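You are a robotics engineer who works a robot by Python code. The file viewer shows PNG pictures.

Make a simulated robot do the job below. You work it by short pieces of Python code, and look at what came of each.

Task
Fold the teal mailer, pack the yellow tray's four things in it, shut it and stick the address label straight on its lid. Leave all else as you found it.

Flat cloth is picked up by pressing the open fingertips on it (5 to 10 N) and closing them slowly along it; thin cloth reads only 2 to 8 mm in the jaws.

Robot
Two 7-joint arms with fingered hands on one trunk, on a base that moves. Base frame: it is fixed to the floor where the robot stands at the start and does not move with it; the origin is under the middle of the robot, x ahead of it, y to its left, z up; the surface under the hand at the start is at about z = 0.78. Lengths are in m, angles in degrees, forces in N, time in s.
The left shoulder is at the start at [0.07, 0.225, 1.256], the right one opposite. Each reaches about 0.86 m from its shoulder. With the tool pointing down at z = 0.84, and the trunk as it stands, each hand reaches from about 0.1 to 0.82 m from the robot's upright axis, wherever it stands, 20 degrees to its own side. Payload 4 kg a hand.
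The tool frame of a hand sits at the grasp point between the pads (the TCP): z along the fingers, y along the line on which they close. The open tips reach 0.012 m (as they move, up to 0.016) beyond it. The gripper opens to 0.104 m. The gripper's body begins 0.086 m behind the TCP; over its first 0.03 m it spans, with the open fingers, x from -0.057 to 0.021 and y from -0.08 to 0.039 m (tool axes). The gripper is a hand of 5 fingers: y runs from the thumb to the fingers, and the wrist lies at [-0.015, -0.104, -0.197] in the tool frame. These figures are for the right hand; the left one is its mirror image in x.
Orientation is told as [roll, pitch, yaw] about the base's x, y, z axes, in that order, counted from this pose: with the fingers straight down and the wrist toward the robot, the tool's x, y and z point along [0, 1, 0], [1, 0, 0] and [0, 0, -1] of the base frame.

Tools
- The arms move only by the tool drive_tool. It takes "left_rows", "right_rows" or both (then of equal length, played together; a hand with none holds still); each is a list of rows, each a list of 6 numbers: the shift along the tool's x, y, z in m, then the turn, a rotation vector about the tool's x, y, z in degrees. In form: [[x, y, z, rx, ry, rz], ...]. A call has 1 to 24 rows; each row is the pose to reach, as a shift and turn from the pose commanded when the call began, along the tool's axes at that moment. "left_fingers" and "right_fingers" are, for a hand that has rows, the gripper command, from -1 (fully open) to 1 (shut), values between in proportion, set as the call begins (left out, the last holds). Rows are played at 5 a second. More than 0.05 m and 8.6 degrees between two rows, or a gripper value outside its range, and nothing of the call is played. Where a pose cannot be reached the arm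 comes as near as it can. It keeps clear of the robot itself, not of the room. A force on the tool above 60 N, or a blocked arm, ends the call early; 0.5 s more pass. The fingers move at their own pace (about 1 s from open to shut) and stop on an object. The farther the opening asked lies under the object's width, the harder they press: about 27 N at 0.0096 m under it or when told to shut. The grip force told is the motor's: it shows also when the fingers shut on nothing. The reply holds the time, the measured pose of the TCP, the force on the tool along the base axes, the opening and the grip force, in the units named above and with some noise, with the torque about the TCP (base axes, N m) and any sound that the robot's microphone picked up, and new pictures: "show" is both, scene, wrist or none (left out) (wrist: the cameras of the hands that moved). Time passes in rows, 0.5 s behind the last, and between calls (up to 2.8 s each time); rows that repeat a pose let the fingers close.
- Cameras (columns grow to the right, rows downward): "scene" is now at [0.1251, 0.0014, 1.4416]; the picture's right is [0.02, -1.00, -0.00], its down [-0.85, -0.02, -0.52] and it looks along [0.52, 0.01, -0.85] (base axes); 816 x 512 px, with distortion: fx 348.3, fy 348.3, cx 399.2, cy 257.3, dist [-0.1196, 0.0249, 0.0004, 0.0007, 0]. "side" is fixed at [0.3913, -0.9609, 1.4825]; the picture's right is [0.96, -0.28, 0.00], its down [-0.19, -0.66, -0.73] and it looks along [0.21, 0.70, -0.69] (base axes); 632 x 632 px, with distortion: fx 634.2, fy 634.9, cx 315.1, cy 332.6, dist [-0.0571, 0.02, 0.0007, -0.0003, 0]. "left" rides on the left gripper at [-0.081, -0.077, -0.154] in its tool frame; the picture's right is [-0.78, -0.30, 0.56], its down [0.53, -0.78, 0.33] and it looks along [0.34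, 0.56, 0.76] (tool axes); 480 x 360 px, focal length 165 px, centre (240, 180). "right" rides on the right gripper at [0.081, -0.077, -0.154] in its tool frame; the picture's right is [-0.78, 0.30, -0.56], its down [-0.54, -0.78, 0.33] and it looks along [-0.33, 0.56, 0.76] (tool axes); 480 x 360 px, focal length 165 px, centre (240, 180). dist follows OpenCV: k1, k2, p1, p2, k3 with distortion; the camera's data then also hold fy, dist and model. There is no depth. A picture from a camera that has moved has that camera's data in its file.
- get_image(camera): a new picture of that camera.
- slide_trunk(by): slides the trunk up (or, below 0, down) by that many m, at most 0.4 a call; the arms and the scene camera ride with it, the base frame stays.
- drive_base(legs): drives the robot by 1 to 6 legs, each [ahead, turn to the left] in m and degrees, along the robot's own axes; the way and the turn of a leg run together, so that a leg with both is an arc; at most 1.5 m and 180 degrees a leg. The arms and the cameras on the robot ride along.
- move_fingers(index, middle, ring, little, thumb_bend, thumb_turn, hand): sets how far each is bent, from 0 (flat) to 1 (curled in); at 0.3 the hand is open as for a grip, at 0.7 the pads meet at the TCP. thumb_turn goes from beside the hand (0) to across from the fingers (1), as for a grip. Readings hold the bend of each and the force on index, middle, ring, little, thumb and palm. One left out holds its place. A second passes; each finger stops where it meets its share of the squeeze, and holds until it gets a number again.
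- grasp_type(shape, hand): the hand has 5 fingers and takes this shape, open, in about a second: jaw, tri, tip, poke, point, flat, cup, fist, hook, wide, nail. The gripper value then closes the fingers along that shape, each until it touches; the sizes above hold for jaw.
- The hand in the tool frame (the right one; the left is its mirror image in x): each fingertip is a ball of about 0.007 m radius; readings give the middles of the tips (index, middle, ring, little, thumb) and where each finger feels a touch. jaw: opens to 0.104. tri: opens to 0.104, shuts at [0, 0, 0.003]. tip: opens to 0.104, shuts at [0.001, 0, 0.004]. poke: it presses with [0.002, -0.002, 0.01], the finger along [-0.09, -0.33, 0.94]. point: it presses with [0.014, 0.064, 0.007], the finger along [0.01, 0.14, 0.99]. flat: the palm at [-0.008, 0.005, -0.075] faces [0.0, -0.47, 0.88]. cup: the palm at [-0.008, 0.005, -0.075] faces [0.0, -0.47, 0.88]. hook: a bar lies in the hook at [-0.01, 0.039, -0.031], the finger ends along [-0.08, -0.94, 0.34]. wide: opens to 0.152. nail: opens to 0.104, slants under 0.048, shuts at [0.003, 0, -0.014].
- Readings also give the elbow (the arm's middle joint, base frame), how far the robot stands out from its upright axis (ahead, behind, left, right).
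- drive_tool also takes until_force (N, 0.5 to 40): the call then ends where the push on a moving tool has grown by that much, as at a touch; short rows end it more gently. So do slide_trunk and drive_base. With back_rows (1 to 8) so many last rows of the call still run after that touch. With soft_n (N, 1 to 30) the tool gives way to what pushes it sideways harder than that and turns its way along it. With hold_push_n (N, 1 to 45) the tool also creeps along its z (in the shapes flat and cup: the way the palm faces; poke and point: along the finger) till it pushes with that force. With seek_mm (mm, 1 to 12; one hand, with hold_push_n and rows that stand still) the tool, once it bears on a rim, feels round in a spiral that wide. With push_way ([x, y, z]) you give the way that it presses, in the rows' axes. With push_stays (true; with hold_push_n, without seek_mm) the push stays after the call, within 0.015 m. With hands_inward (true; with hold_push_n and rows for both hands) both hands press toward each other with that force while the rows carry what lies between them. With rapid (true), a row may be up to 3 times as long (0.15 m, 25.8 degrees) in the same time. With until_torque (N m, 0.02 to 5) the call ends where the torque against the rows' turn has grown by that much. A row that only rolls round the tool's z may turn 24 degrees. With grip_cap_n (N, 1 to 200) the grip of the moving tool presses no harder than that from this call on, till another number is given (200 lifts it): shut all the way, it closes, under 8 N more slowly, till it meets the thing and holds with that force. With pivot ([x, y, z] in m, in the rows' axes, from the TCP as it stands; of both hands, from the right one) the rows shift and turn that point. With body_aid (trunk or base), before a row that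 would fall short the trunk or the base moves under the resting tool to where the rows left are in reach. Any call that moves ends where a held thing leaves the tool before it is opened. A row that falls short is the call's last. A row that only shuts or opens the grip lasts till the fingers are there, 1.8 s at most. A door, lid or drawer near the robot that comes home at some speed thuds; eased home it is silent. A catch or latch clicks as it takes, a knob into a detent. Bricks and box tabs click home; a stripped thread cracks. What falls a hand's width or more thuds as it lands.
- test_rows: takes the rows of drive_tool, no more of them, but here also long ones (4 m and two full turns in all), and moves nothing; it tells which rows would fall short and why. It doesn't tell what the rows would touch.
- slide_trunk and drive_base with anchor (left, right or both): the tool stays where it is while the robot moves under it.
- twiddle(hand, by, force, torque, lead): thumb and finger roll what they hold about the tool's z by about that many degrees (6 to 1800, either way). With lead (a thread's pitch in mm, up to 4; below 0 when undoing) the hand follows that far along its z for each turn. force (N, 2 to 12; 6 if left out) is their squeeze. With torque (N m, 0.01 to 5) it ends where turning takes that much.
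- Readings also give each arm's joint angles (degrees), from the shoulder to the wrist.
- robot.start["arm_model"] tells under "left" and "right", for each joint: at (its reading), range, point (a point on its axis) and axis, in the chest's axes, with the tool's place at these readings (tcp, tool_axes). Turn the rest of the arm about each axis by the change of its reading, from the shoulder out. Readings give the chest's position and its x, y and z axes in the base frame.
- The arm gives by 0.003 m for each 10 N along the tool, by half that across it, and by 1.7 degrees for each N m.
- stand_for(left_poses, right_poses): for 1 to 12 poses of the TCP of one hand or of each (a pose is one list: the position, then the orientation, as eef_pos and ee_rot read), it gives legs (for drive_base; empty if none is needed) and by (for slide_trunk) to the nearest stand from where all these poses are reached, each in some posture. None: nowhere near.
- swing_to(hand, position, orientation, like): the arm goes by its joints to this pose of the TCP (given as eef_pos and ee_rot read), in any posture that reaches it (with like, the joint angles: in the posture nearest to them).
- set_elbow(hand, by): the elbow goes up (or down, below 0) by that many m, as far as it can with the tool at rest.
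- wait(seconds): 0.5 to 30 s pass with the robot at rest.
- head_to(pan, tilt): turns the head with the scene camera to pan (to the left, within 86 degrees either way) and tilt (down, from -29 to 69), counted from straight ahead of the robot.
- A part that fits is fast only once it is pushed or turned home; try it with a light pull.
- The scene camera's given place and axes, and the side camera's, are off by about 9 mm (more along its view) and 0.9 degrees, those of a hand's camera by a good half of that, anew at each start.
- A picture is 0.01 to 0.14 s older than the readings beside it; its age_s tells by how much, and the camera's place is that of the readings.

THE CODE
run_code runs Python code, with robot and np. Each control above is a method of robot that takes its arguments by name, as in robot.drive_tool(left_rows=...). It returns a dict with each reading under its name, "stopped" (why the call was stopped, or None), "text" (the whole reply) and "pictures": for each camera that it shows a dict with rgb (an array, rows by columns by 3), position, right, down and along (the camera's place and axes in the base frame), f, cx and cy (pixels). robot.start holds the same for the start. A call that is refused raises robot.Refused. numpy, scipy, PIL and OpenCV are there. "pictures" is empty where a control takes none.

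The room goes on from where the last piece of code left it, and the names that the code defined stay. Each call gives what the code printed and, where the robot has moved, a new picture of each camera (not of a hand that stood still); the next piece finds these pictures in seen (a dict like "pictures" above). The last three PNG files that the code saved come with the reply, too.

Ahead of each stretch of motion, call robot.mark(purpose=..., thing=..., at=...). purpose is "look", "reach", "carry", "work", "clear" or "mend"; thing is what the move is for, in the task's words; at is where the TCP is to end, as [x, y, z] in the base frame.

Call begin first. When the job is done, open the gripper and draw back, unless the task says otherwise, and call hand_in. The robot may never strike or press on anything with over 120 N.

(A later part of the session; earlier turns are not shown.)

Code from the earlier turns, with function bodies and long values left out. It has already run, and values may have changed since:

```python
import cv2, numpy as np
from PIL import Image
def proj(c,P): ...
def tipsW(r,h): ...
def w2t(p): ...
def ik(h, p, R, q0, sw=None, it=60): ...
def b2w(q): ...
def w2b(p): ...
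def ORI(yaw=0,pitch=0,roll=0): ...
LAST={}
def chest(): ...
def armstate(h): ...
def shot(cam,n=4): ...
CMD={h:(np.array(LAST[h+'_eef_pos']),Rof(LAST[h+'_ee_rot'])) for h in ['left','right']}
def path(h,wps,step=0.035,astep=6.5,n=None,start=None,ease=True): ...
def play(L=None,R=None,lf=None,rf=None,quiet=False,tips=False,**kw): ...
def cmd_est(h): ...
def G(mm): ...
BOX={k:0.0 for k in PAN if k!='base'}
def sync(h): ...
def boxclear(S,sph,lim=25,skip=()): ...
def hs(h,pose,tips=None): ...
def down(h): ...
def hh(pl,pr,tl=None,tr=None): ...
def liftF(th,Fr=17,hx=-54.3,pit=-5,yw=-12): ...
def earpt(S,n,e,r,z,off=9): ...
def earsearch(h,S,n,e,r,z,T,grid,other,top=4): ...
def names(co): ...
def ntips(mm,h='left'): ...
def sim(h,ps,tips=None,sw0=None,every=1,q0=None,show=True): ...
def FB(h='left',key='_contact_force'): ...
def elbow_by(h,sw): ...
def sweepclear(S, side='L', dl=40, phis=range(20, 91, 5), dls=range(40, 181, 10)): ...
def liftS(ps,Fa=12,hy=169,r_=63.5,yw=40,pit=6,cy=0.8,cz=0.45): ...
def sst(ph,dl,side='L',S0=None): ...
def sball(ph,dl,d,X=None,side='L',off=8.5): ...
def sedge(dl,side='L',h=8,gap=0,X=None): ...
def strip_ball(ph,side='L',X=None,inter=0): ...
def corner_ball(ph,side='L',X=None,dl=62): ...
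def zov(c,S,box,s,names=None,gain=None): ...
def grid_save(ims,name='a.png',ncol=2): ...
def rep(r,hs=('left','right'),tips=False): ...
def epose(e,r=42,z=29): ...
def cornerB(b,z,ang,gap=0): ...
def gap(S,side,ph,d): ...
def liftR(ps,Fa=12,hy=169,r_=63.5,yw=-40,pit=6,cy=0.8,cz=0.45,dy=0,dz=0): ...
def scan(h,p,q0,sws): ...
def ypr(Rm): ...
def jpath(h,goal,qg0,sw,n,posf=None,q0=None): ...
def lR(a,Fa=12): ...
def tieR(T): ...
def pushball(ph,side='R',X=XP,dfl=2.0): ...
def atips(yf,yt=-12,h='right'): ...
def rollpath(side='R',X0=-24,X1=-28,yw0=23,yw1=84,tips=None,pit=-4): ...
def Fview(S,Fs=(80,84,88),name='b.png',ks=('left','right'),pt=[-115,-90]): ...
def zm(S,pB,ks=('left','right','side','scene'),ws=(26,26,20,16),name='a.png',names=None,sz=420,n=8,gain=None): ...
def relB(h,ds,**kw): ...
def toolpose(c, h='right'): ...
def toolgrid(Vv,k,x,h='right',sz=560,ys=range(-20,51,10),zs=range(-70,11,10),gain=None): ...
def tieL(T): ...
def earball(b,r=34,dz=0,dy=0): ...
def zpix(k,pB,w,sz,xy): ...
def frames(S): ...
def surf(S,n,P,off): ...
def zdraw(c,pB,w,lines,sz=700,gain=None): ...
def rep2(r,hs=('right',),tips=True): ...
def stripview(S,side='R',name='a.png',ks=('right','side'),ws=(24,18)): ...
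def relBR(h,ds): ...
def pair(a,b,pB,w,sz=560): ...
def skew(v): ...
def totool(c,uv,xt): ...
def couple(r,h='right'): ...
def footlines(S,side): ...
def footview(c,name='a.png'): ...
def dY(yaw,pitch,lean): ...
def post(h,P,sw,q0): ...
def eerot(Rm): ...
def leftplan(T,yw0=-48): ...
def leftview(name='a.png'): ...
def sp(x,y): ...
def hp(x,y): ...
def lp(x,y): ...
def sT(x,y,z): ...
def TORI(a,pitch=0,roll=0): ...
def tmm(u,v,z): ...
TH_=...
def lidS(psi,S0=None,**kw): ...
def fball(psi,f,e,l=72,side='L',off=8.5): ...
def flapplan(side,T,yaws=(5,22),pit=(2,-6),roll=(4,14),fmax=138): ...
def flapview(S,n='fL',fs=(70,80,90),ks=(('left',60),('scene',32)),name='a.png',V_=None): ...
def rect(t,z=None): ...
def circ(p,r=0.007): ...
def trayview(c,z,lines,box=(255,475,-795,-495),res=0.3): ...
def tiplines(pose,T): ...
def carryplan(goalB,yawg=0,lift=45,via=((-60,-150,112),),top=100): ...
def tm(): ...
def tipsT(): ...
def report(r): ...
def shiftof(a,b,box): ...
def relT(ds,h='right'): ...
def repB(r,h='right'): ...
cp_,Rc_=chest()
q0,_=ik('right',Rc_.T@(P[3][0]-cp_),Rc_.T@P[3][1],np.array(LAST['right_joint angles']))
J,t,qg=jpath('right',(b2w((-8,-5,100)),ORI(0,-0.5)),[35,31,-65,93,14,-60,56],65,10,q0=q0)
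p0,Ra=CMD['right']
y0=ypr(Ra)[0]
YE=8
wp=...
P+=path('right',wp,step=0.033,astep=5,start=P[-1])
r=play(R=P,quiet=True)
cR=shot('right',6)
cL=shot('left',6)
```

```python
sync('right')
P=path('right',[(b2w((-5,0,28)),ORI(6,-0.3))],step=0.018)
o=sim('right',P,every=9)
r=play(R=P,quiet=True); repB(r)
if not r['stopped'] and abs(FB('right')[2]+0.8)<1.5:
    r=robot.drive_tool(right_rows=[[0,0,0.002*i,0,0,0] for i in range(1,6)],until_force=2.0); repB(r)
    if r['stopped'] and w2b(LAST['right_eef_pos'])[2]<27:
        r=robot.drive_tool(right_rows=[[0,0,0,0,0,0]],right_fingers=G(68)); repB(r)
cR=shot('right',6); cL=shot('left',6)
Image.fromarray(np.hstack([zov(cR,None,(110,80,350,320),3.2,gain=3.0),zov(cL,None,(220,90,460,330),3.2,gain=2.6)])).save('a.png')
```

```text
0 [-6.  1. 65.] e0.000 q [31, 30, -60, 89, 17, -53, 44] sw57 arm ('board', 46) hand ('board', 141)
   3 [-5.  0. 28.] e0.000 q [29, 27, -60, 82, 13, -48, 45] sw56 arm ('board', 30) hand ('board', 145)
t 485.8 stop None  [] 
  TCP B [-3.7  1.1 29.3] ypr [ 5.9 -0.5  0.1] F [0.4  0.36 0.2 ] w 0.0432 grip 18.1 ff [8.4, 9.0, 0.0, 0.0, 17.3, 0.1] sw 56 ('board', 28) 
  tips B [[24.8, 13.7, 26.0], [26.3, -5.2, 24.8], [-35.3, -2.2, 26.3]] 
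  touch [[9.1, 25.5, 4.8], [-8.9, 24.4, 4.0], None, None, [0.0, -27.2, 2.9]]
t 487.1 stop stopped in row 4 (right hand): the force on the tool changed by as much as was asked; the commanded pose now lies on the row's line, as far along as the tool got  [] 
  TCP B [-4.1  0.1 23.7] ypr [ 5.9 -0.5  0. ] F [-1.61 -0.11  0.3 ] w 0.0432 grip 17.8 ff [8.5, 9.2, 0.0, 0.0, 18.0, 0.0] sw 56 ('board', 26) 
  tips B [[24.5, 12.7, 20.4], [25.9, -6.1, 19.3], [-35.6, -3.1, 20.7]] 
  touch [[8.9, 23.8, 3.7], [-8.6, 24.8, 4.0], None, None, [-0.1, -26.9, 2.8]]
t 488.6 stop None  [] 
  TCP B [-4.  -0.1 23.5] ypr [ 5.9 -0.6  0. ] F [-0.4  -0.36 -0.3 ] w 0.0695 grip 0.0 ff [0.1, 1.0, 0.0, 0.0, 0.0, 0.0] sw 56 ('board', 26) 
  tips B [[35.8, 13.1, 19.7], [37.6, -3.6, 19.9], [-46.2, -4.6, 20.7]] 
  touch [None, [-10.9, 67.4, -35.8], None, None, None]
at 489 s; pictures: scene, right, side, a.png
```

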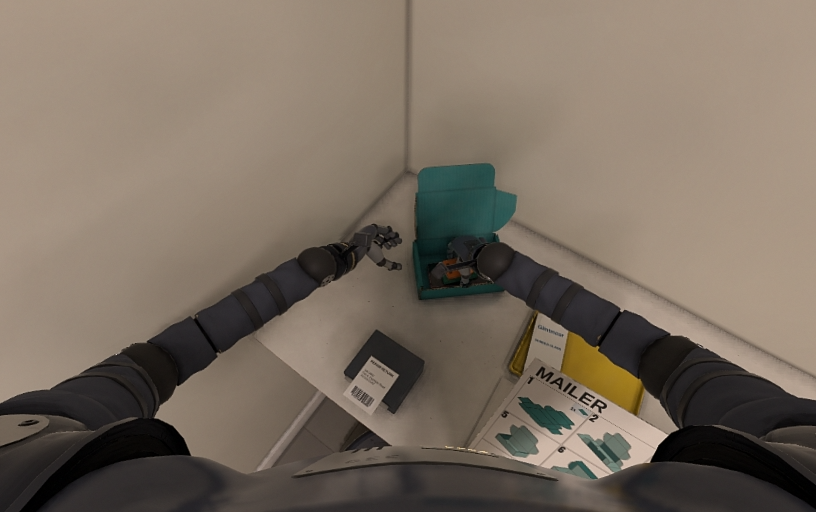

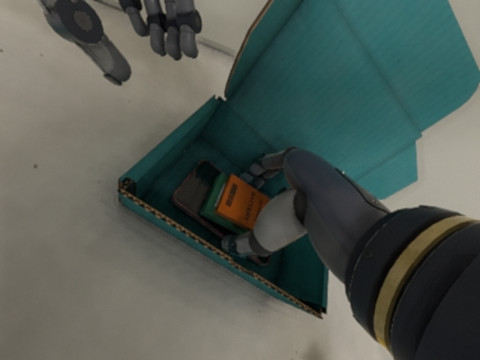

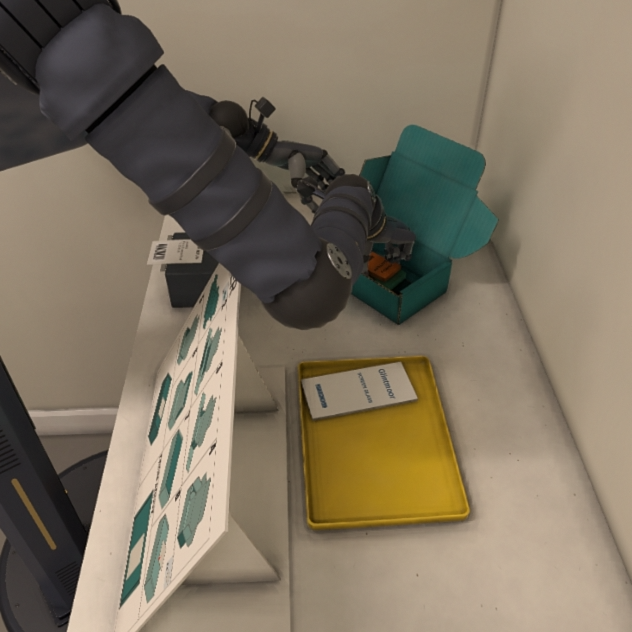

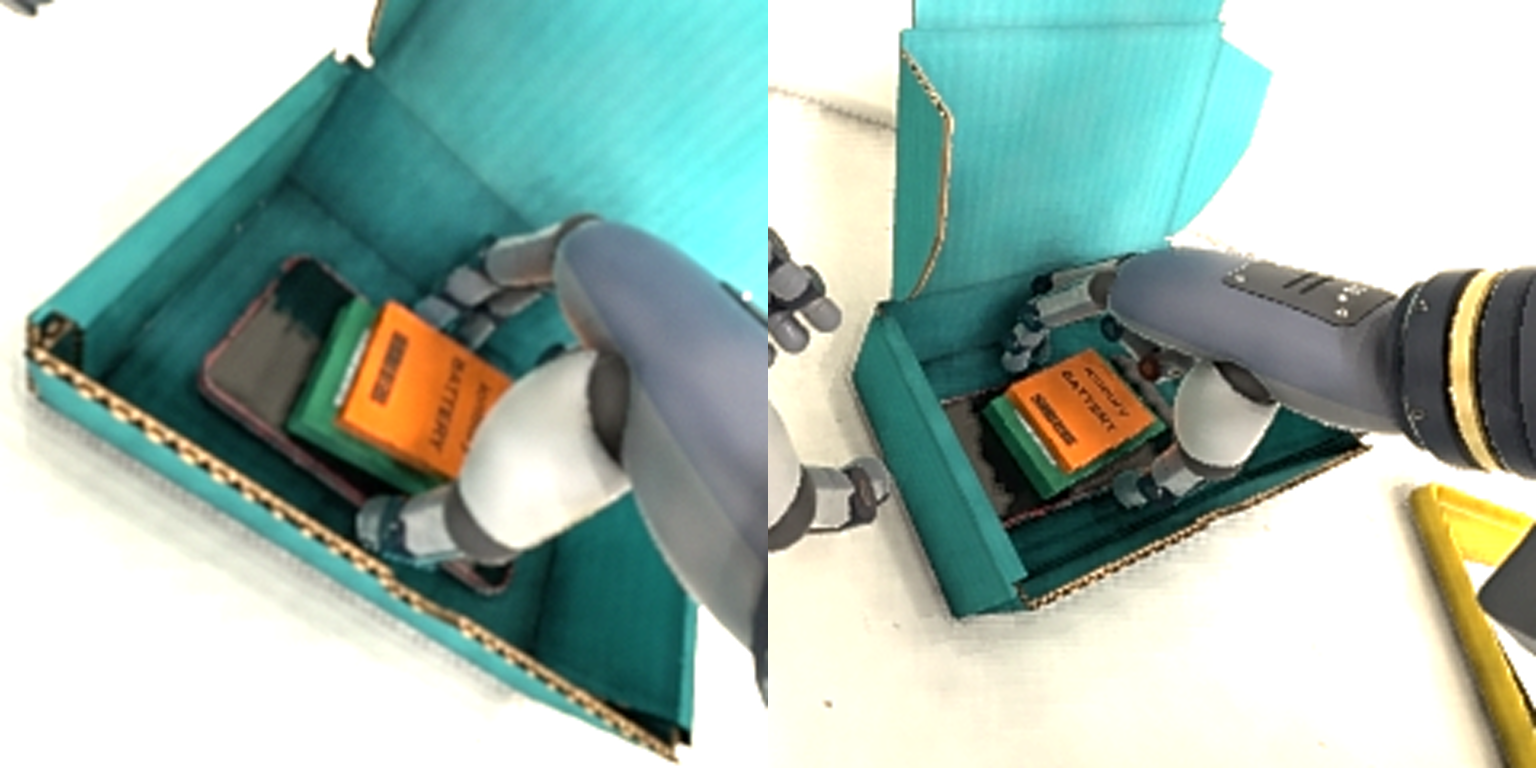

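```python
sync('right'); p0,Ra=CMD['right']; b0=w2b(p0)
KH=(tmm(342,-572,832),TORI(101,-0.5))
wp=[(b2w(b0+(-2,0,25)),Ra),(b2w(b0+(-4,-3,68)),Ra),(b2w((-50,-70,110)),ORI(20)),(b2w((-140,-140,98)),ORI(45)),KH]
P=path('right',wp,step=0.04,astep=6)
o=sim('right',P,every=2)
for p in P[:7]: print(np.round(w2b(p[0])),boxclear(BOX,hs('right',p),20,skip=('base',)))
robot.mark(purpose='reach',thing='screen glass in the yellow tray',at=list(map(float,tmm(340,-570,795))))
r=play(R=P,quiet=True); report(r); print(LAST['right_joint angles'],armstate('right'))
cR=shot('right',12)
L_=[(rect(TH_['pack']),(255,0,0))]
Image.fromarray(trayview(cR,790,L_,box=(225,480,-660,-490),res=0.25)).save('a.png')
Image.fromarray(zov(cR,None,(140,120,320,300),5,gain=1.6)).save('b.png')
```

```text
0 [-6. -0. 48.] e0.000 q [30, 29, -59, 86, 14, -51, 45] sw56 arm ('board', 34) hand ('board', 140)
   2 [-10.  -6.  95.] e0.000 q [32, 33, -58, 95, 19, -57, 43] sw58 arm ('board', 55) hand ('board', 139)
   4 [-41. -57. 109.] e0.000 q [32, 45, -59, 101, 32, -49, 31] sw69 arm ('board', 89) hand ('board', 125)
   6 [-76. -98. 109.] e0.000 q [33, 56, -63, 103, 47, -38, 14] sw82 arm ('board', 119) hand ('board', 86)
   8 [-116. -126.  103.] e0.000 q [34, 64, -69, 103, 65, -30, -8] sw93 arm ('board', 133) hand ('board', 76)
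   10 [-158. -148.   92.] e0.000 q [34, 70, -73, 103, 85, -25, -35] sw102 arm ('board', 133) hand ('board', 71)
   12 [-204. -160.   66.] e0.000 q [28, 72, -74, 102, 101, -24, -61] sw109 arm ('board', 115) hand ('board', 62)
   13 [-227. -164.   52.] e0.000 q [24, 72, -73, 101, 108, -24, -72] sw112 arm ('board', 104) hand ('board', 60)
[-6. -0. 48.] {'F': (10, 'thtip'), 'B': (11, 'mid'), 'lid': (11, 'mid')}
[-7. -2. 78.] {'F': (15, 'thtip')}
[-10.  -6.  95.] {}
[-22. -27. 104.] {}
[-41. -57. 109.] {}
[-58. -80. 110.] {}
[-76. -98. 109.] {}
t 491.9 stop None  
  TCP [ 340.7 -569.7  836. ] rot [0.0, -0.3, 86.7] F [-0.3, -0.1, 0.2] M [0.01, -0.01, 0.0] w 0.0699 grip 0.0 ff [0.0, 0.0, 0.0, 0.0, 0.1, 0.0] 
  tips [[323.9, -531.3, 832.0], [340.3, -527.9, 832.2], [349.0, -611.3, 833.4]] 
  tool tips [[9.1, 40.9, 4.2], [-7.7, 41.0, 4.0], [-0.1, -42.5, 2.4]] 
  touch []
[22.2, 72.4, -70.0, 101.6, 104.3, -24.8, -68.8] (np.float64(110.90215672524394), {'wall': 586, 'back': 217, 'board': 104, 'disp': 372})
at 492 s; pictures: scene, right, side, a.png, b.png
```

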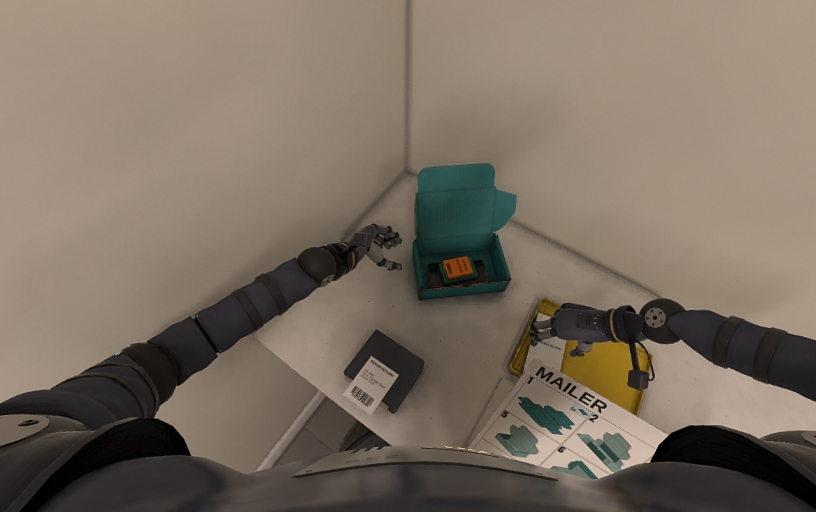

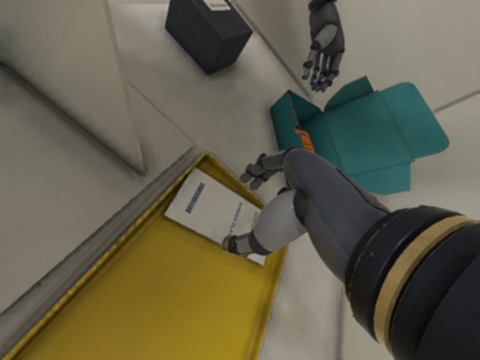

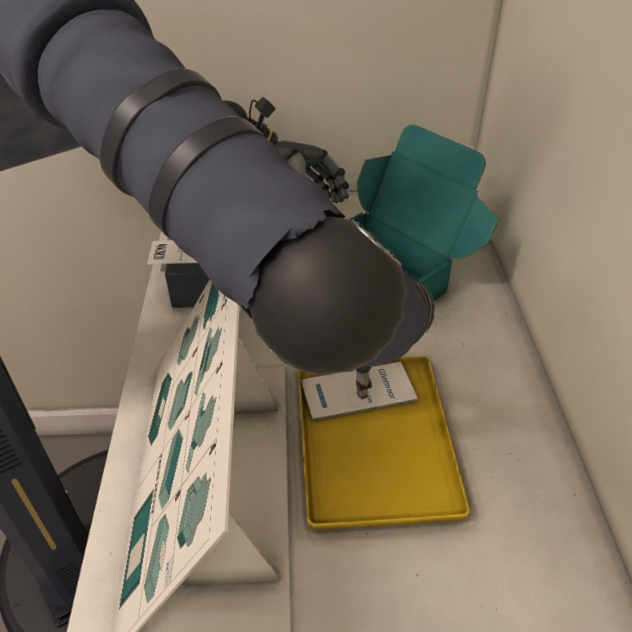

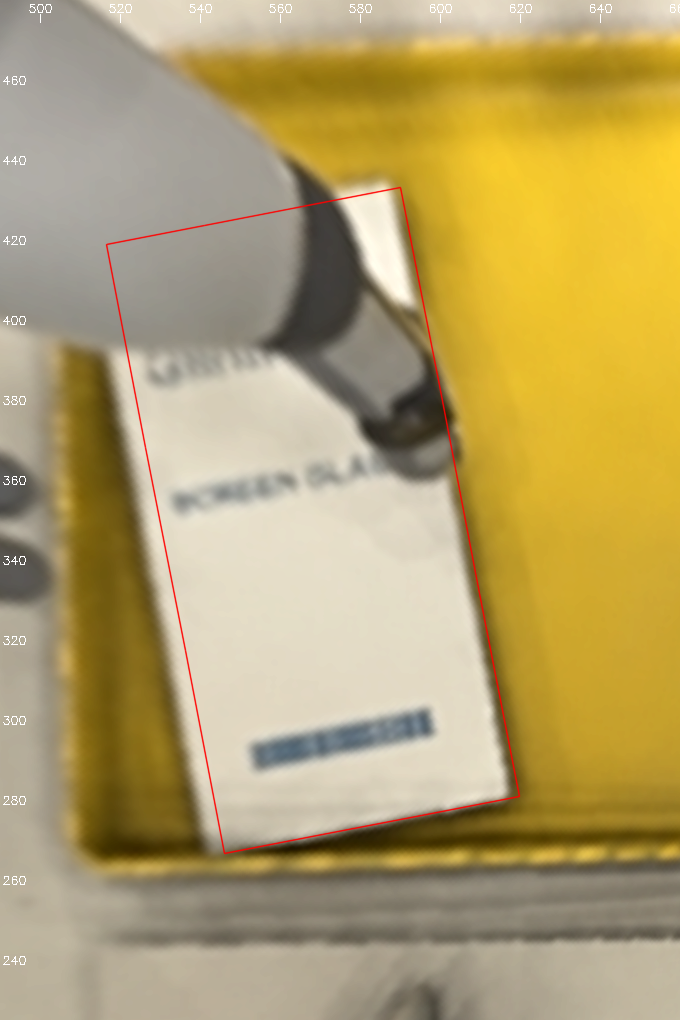

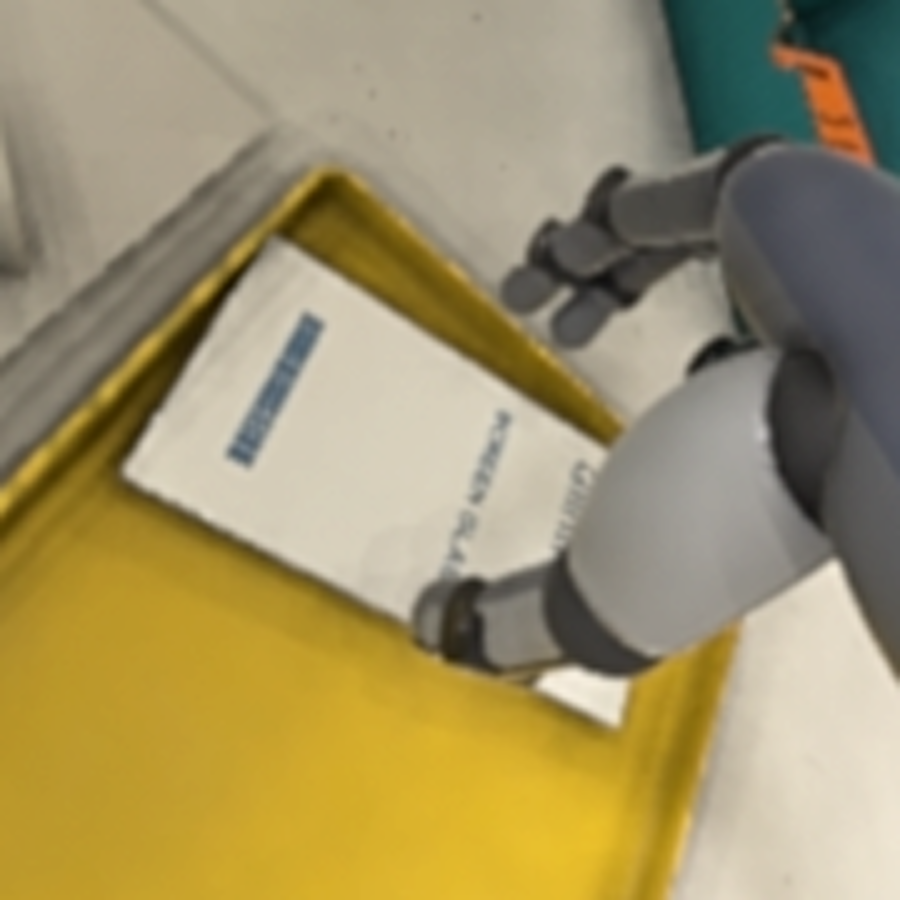

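```python
cS=shot('side',24)
Image.fromarray(zov(cS,None,(290,380,430,430),11,gain=1.3)).save('a.png')
# profile across right side face in table frame (z=783 plane)
def prof(c,p0,dirn,nrm,ss,ds,z):
    out=[]
    for s in ss:
        P_=np.array([tmm(*(np.array(p0)+np.array(dirn)*s+np.array(nrm)*d),z) for d in ds]); uv=proj(c,P_).astype(np.float32)
        out.append(cv2.remap(c['rgb'].astype(np.float32),uv[:,0][None],uv[:,1][None],cv2.INTER_CUBIC)[0])
    return np.mean(out,0)
a=np.radians(11); e1=(np.cos(a),np.sin(a)); e2=(np.sin(a),-np.cos(a)); ds=np.arange(-10,10,1.0)
pr=prof(cS,(357,-603),e1,e2,np.arange(-60,60,2.),ds,783)
for d,p in zip(ds,pr): print(d,np.round(p))
print(np.round(w2t(cS['position'])*1000))
```

```text
-10.0 [149. 135. 116.]
-9.0 [148. 134. 116.]
-8.0 [137. 124. 106.]
-7.0 [114. 101.  84.]
-6.0 [91. 79. 61.]
-5.0 [80. 67. 47.]
-4.0 [76. 62. 39.]
-3.0 [75. 59. 30.]
-2.0 [76. 59. 22.]
-1.0 [81. 62. 18.]
0.0 [89. 67. 18.]
1.0 [97. 74. 19.]
2.0 [104.  79.  20.]
3.0 [109.  83.  21.]
4.0 [113.  86.  22.]
5.0 [116.  88.  22.]
6.0 [118.  90.  22.]
7.0 [120.  92.  22.]
8.0 [122.  93.  23.]
9.0 [124.  95.  23.]
[  265. -1175.  1482.]
at 492 s; pictures: a.png
```

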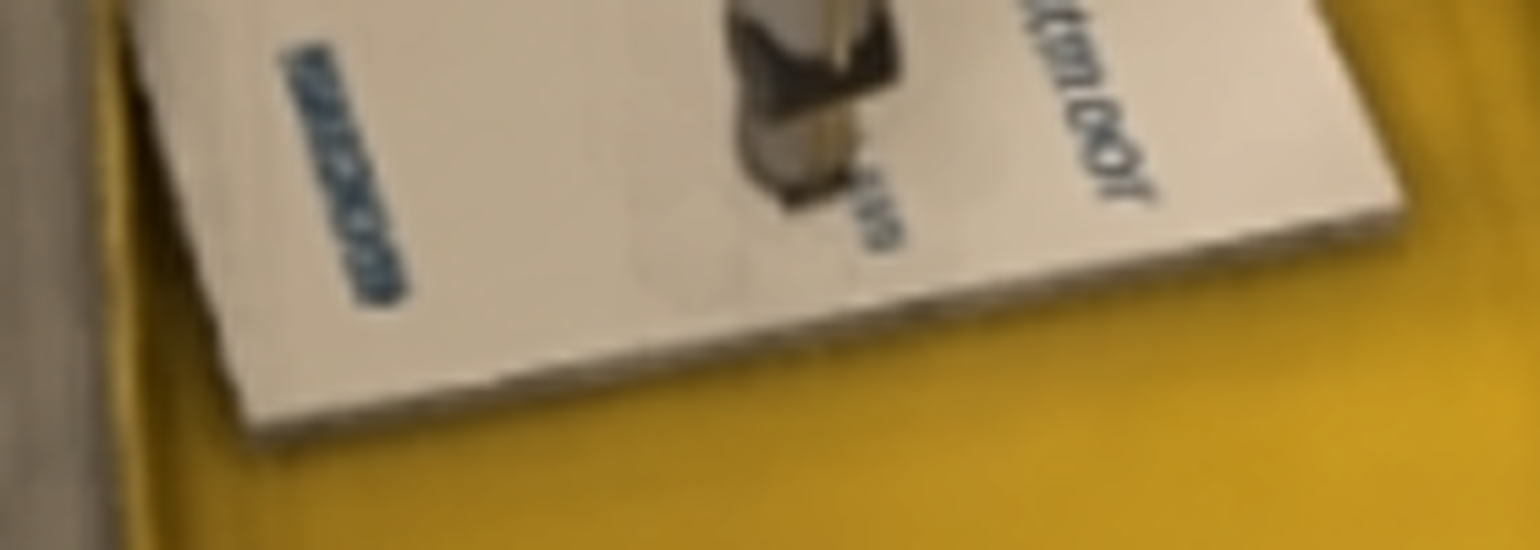

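```python
TH_['pack'].update(c=(350.3,-565.8),a=11,W=76,top=788.5)
sync('right')
Rg=TORI(101,0)
robot.mark(purpose='reach',thing='screen glass in the yellow tray',at=list(map(float,tmm(316.3,-577.2,796))))
P=path('right',[(tmm(320,-576.5,818),Rg),(tmm(316.5,-577,807),Rg)],step=0.013)
o=sim('right',P,every=9)
r=play(R=P,rf=G(95),quiet=True); report(r)
cR=shot('right',12)
L_=[(rect(TH_['pack']),(255,0,0))]+[(circ(np.r_[p[:2],0.790],0.0065),(0,255,255)) for p in tipsW(LAST,'right')[[0,1,4]]]+[(np.array([tmm(270,-511.5,795.5),tmm(460,-511.5,795.5)]),(0,0,255))]
Image.fromarray(trayview(cR,790,L_,box=(225,480,-660,-490),res=0.25)).save('a.png')
```

```text
0 [-235. -158.   52.] e0.000 q [21, 73, -71, 102, 104, -24, -69] sw112 arm ('board', 97) hand ('board', 52)
   3 [-250. -151.   27.] e0.000 q [19, 70, -72, 100, 103, -20, -70] sw114 arm ('board', 79) hand ('board', 50)
t 493.1 stop None  
  TCP [ 317.2 -578.6  806.9] rot [0.0, -0.3, 86.6] F [-0.3, 0.5, -0.8] M [0.0, -0.01, -0.01] w 0.0963 grip 0.0 ff [0.0, 0.1, 0.0, 0.1, 0.0, 0.0] 
  tips [[297.1, -525.8, 803.0], [314.5, -523.6, 804.1], [327.2, -632.4, 803.7]] 
  tool tips [[9.6, 55.6, 4.2], [-7.9, 54.5, 3.1], [0.4, -54.7, 2.9]] 
  touch []
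at 493 s; pictures: scene, right, side, a.png
```

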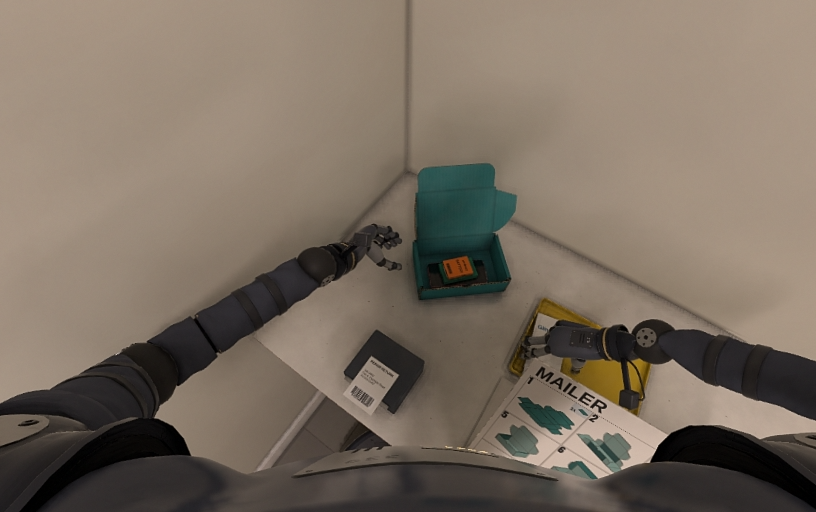

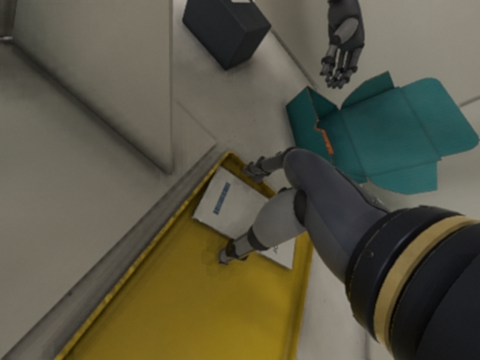

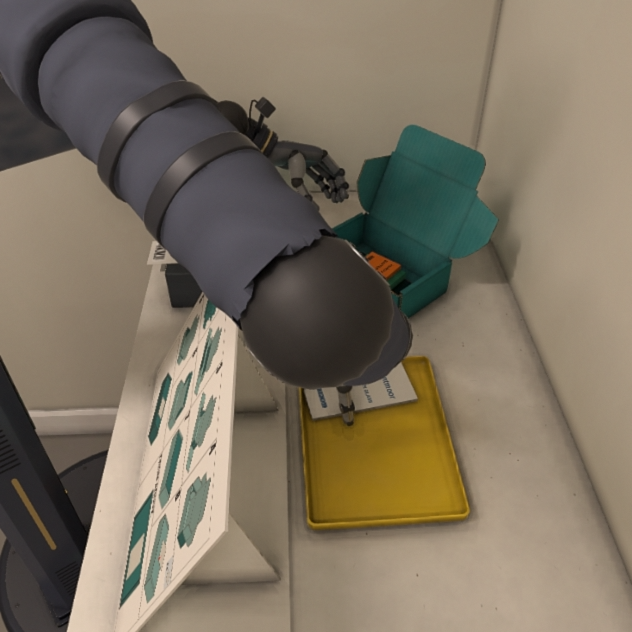

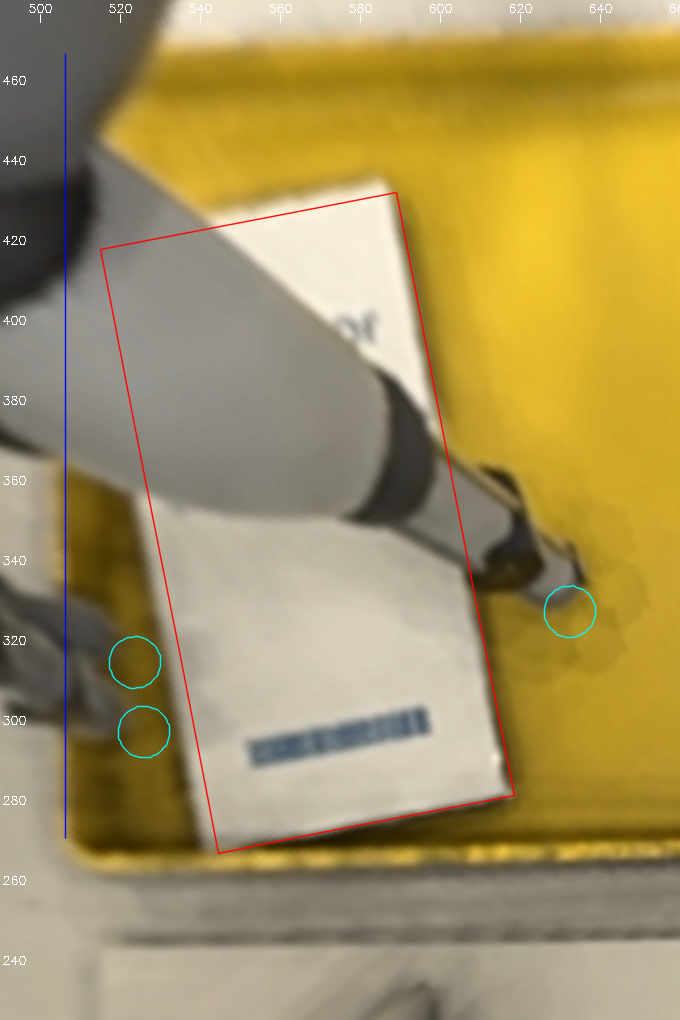

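```python
r=robot.drive_tool(right_rows=relT([(0,1.5,-3),(0,2,-6),(0,2,-9),(0,2,-12),(0,2,-15)]),until_force=2.5); report(r)
if tm()[2]<798:
    sync('right'); p0,Ra=CMD['right']; Fm=np.array([0,0.055,0.004]); f0=w2t(p0+Ra@Fm)*1000; print(f0)
    def atT(pT,Rm,off): return (tmm(*pT)-Rm@np.array(off),Rm)
    P=[atT(f0+(0.5,-1,1.0),Ra,Fm)]+[atT(f0+(4*s,-34*s,1.0),TORI(101+9*s,-0.3),Fm) for s in (0.2,0.45,0.7,0.9,1.0)]
    robot.mark(purpose='work',thing='screen glass',at=list(map(float,P[-1][0])))
    r=play(R=P,quiet=True); report(r)
cR=shot('right',12)
L_=[(rect(TH_['pack']),(255,0,0))]+[(circ(np.r_[p[:2],0.790],0.0065),(0,255,255)) for p in tipsW(LAST,'right')[[0,1,4]]]+[(np.array([tmm(270,-511.5,795.5),tmm(460,-511.5,795.5)]),(0,0,255))]
Image.fromarray(trayview(cR,788.5,L_,box=(225,480,-690,-490),res=0.25)).save('a.png')
```

```text
t 494.6 stop stopped in row 5 (right hand): the force on the tool changed by as much as was asked; the commanded pose now lies on the row's line, as far along as the tool got  
  TCP [ 317.3 -577.4  797.2] rot [0.0, -0.5, 86.6] F [-0.3, -0.5, 0.4] M [0.02, 0.02, 0.0] w 0.0958 grip 0.0 ff [0.1, 0.6, 0.0, 0.1, 0.1, 0.0] 
  tips [[297.2, -524.7, 793.5], [315.2, -522.0, 793.8], [327.3, -631.2, 793.8]] 
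  tool tips [[9.6, 55.6, 4.2], [-8.5, 54.8, 3.9], [0.4, -54.7, 2.9]] 
  touch [None, [-9.7, 63.7, 0.0], None, None, None]
[ 306.77019391 -523.41753475  793.68011176]
t 496.1 stop None  
  TCP [ 331.3 -610.   796.5] rot [0.2, 0.0, 95.4] F [0.3, 0.5, 0.4] M [0.02, 0.01, 0.01] w 0.0965 grip 0.1 ff [0.0, 0.2, 0.0, 0.1, 0.0, 0.0] 
  tips [[303.4, -560.9, 792.3], [320.7, -555.5, 792.6], [349.4, -661.6, 793.6]] 
  tool tips [[9.6, 55.6, 4.2], [-8.5, 54.8, 3.9], [0.4, -54.7, 2.9]] 
  touch []
at 496 s; pictures: scene, right, side, a.png
```

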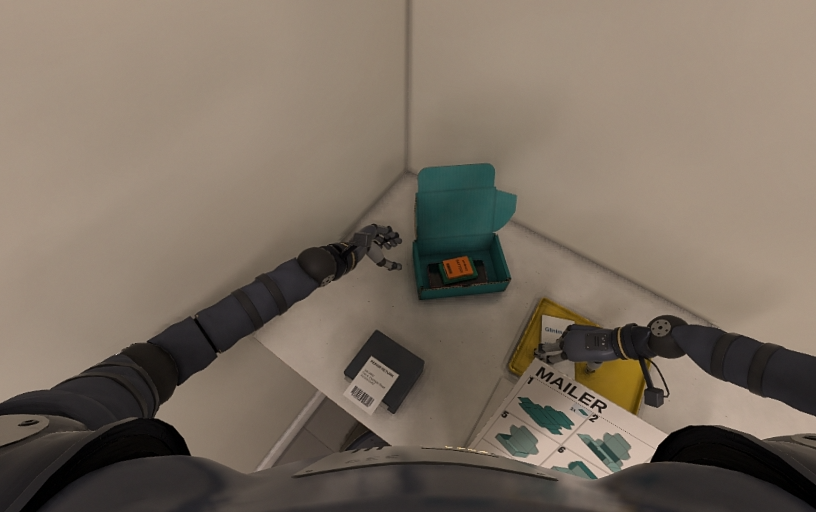

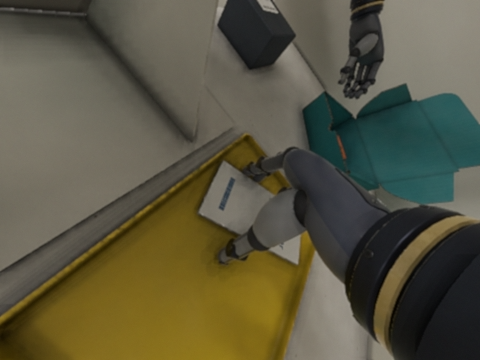

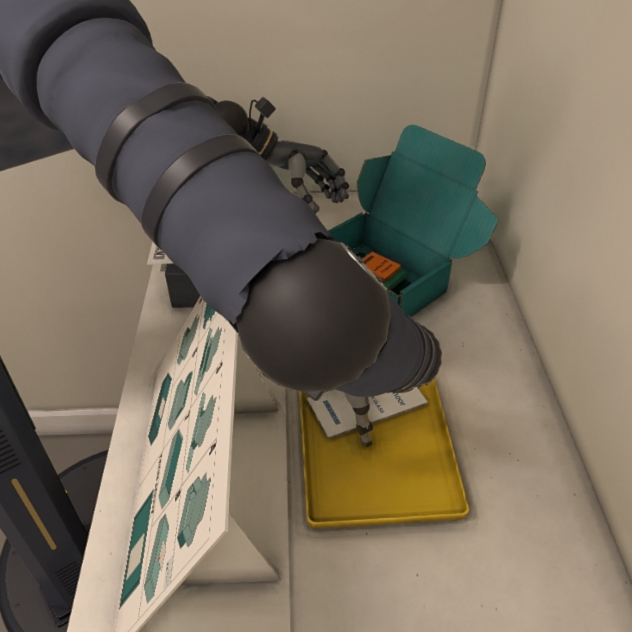

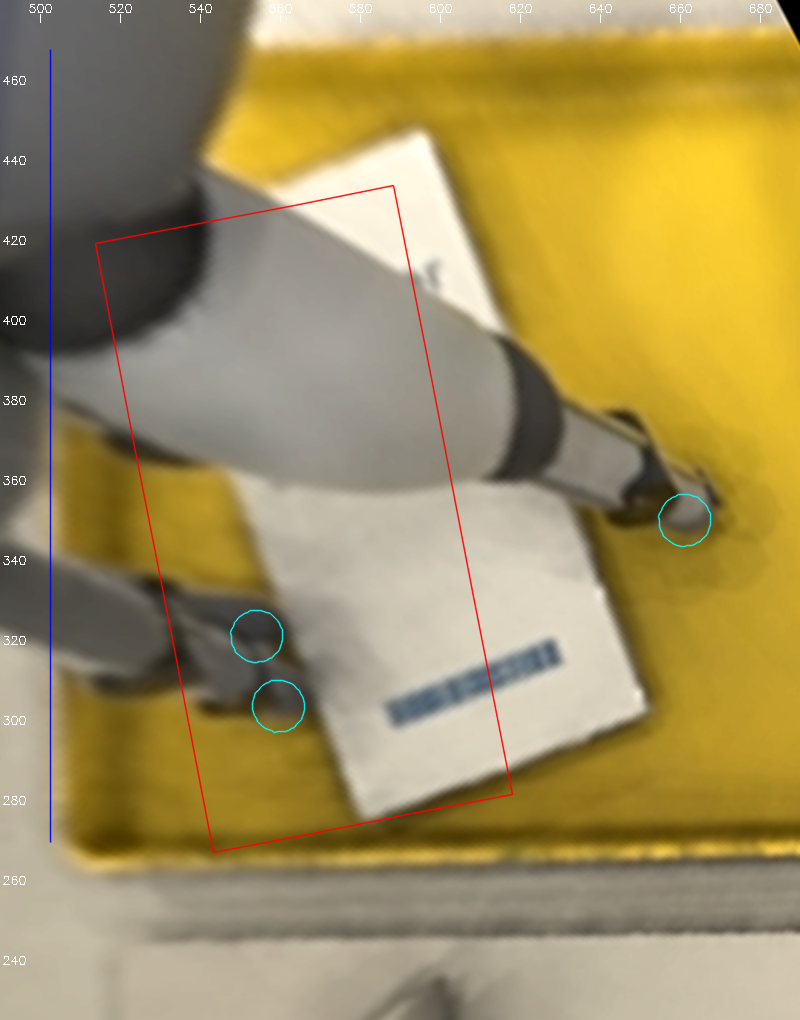

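```python
TH_['pack'].update(c=(361.7,-588.8),a=20.7,W=76.5,L=156,top=788.5)
def packpt(s,t,z):
    k=TH_['pack']; a=np.radians(k['a']); return np.r_[np.array(k['c'])+s*np.array([np.cos(a),np.sin(a)])+t*np.array([-np.sin(a),np.cos(a)]),z]
sync('right')
Rg=TORI(110.7,6)
P=path('right',[(CMD['right'][0]+[0,0,0.010],CMD['right'][1]),(tmm(*packpt(-28,12,818)),Rg)],step=0.014)
o=sim('right',P,every=9)
robot.mark(purpose='reach',thing='screen glass',at=list(map(float,tmm(*packpt(-28,12,785)))))
r=play(R=P,quiet=True)
if not r['stopped']:
    r=robot.grasp_type(shape='hook',hand='right'); report(r); print(np.round(np.array(LAST['right_fingertips'])*1000,1).tolist(),LAST['right_bend'])
cR=shot('right',8); cL=shot('left',8); cS=shot('side',8); cC=shot('scene',8)
def crop(c,p,w,sz=560,gain=None):
    u,v=proj(c,np.array([p]))[0].astype(int); H,W_=c['rgb'].shape[:2]; u=int(np.clip(u,w,W_-w)); v=int(np.clip(v,w,H-w)); return zov(c,None,(u-w,v-w,u+w,v+w),sz/(2*w),gain=gain)[:sz-1,:sz-1]
p=np.array(LAST['right_eef_pos'])+[0,0,0.02]
Image.fromarray(np.hstack([crop(cR,p,90),crop(cL,p,45),crop(cC,p,45)])).save('a.png')
```

```text
0 [-260. -186.   25.] e0.000 q [16, 71, -67, 94, 117, -31, -92] sw115 arm ('board', 94) hand ('board', 78)
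   3 [-245. -169.   38.] e0.000 q [25, 71, -74, 100, 95, -31, -68] sw110 arm ('board', 102) hand ('board', 63)
t 499.0 stop None  
  TCP [ 330.5 -586.2  819.7] rot [-0.1, 6.1, 96.4] F [-0.1, 0.3, 0.0] M [0.01, 0.0, 0.03] w 0.0401 grip 0.1 ff [0.1, 0.1, 0.1, 0.0, 0.0, 0.0] 
  tips [[310.7, -557.2, 831.9], [326.3, -545.2, 825.3], [265.0, -553.0, 857.3]] 
  tool tips [[8.1, 32.7, -15.8], [-10.7, 39.0, -9.8], [49.3, 50.0, -43.2]] 
  touch []
[[8.1, 32.7, -15.8], [-10.7, 39.0, -9.8], [-28.3, 32.6, -13.2], [-46.6, 25.9, -27.8], [49.3, 50.0, -43.2]] [0.59, 0.51, 0.55, 0.61, 0.74, 0.15]
at 499 s; pictures: scene, right, side, a.png
```

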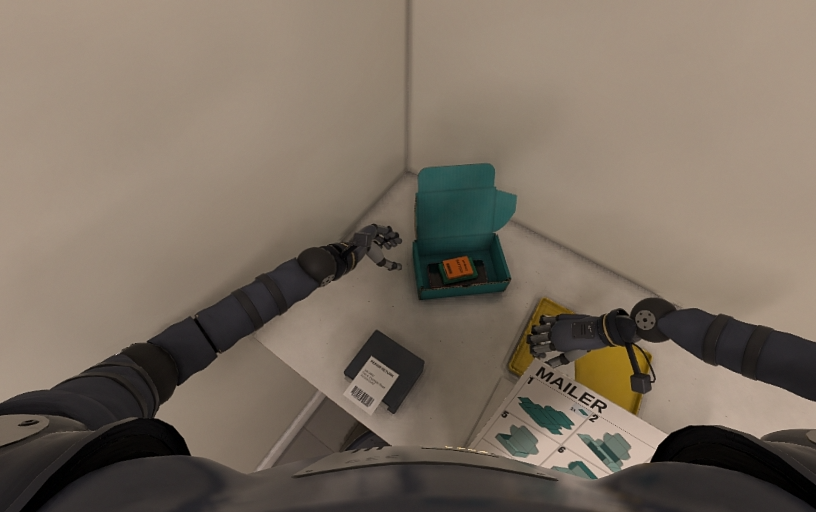

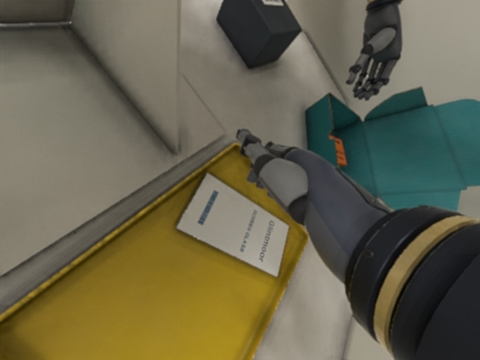

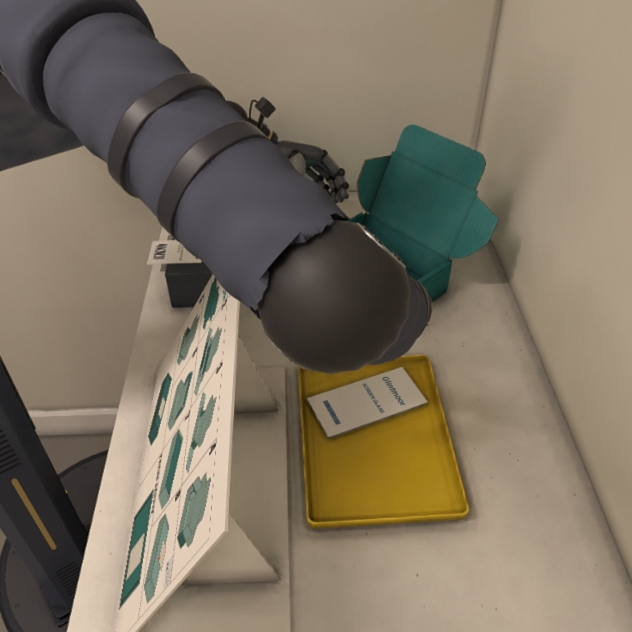

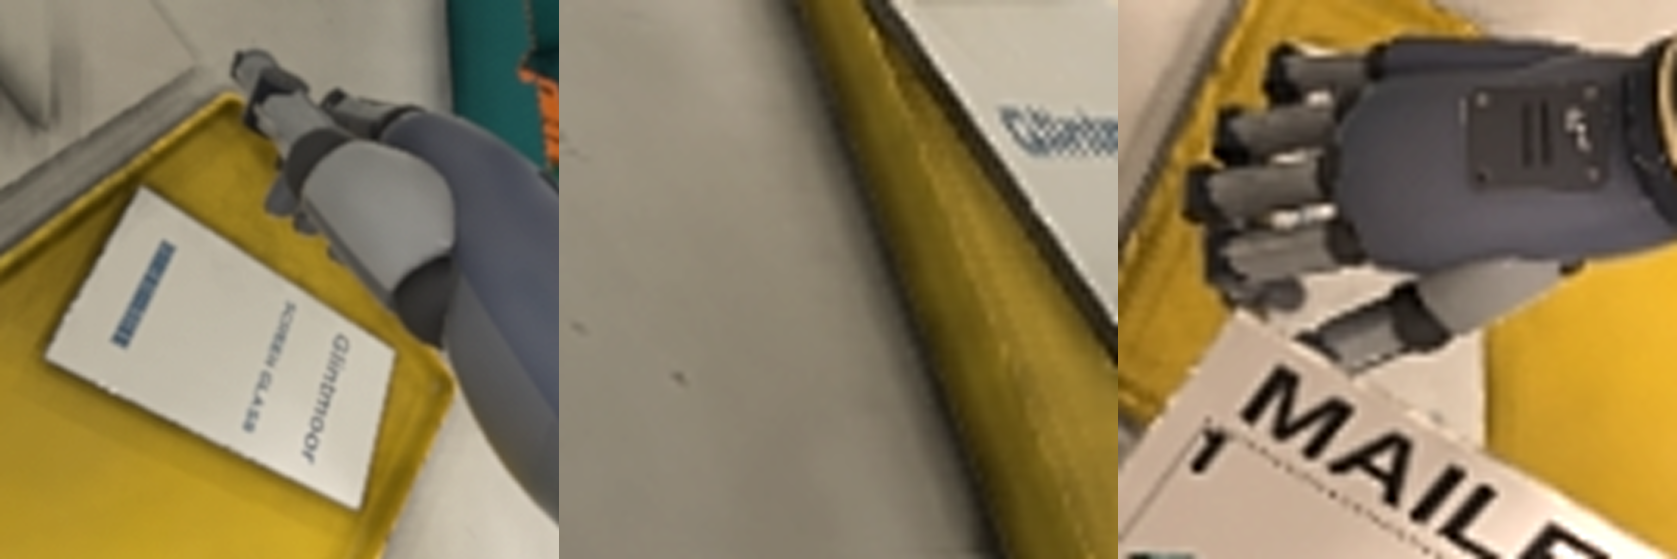

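```python
r=robot.move_fingers(hand='right',index=1.0,ring=1.0,little=1.0,thumb_turn=1.0,thumb_bend=0.31); report(r); print(np.round(np.array(LAST['right_fingertips'])*1000,1).tolist(),LAST['right_bend'])
cR=shot('right',12); cC=shot('scene',8)
p=np.array(LAST['right_eef_pos'])+[0,0,0.02]
Image.fromarray(np.hstack([crop(cR,p-[0,0,0.02],80,800),crop(cC,p,45,800)])).save('b.png')
L_=[(rect(TH_['pack']),(255,0,0))]
Image.fromarray(trayview(cR,788.5,L_,box=(225,480,-690,-490),res=0.25)).save('a.png')
```

```text
t 500.3 stop None  
  TCP [ 330.5 -586.3  819.7] rot [-0.1, 6.1, 96.4] F [0.3, -0.1, 0.0] M [0.01, -0.01, 0.03] w 0.0577 grip 0.1 ff [0.1, 0.0, 0.1, 0.0, 0.0, 0.1] 
  tips [[320.1, -576.7, 842.2], [326.5, -548.1, 826.7], [257.2, -614.1, 846.8]] 
  tool tips [[6.3, 10.2, -23.7], [-9.9, 36.2, -10.9], [78.3, -2.8, -27.1]] 
  touch []
[[6.3, 10.2, -23.7], [-9.9, 36.2, -10.9], [-27.9, 7.1, -23.5], [-44.4, 3.1, -36.4], [78.3, -2.8, -27.1]] [0.78, 0.53, 0.76, 0.78, 0.34, 0.29]
at 500 s; pictures: scene, right, side, b.png, a.png
```

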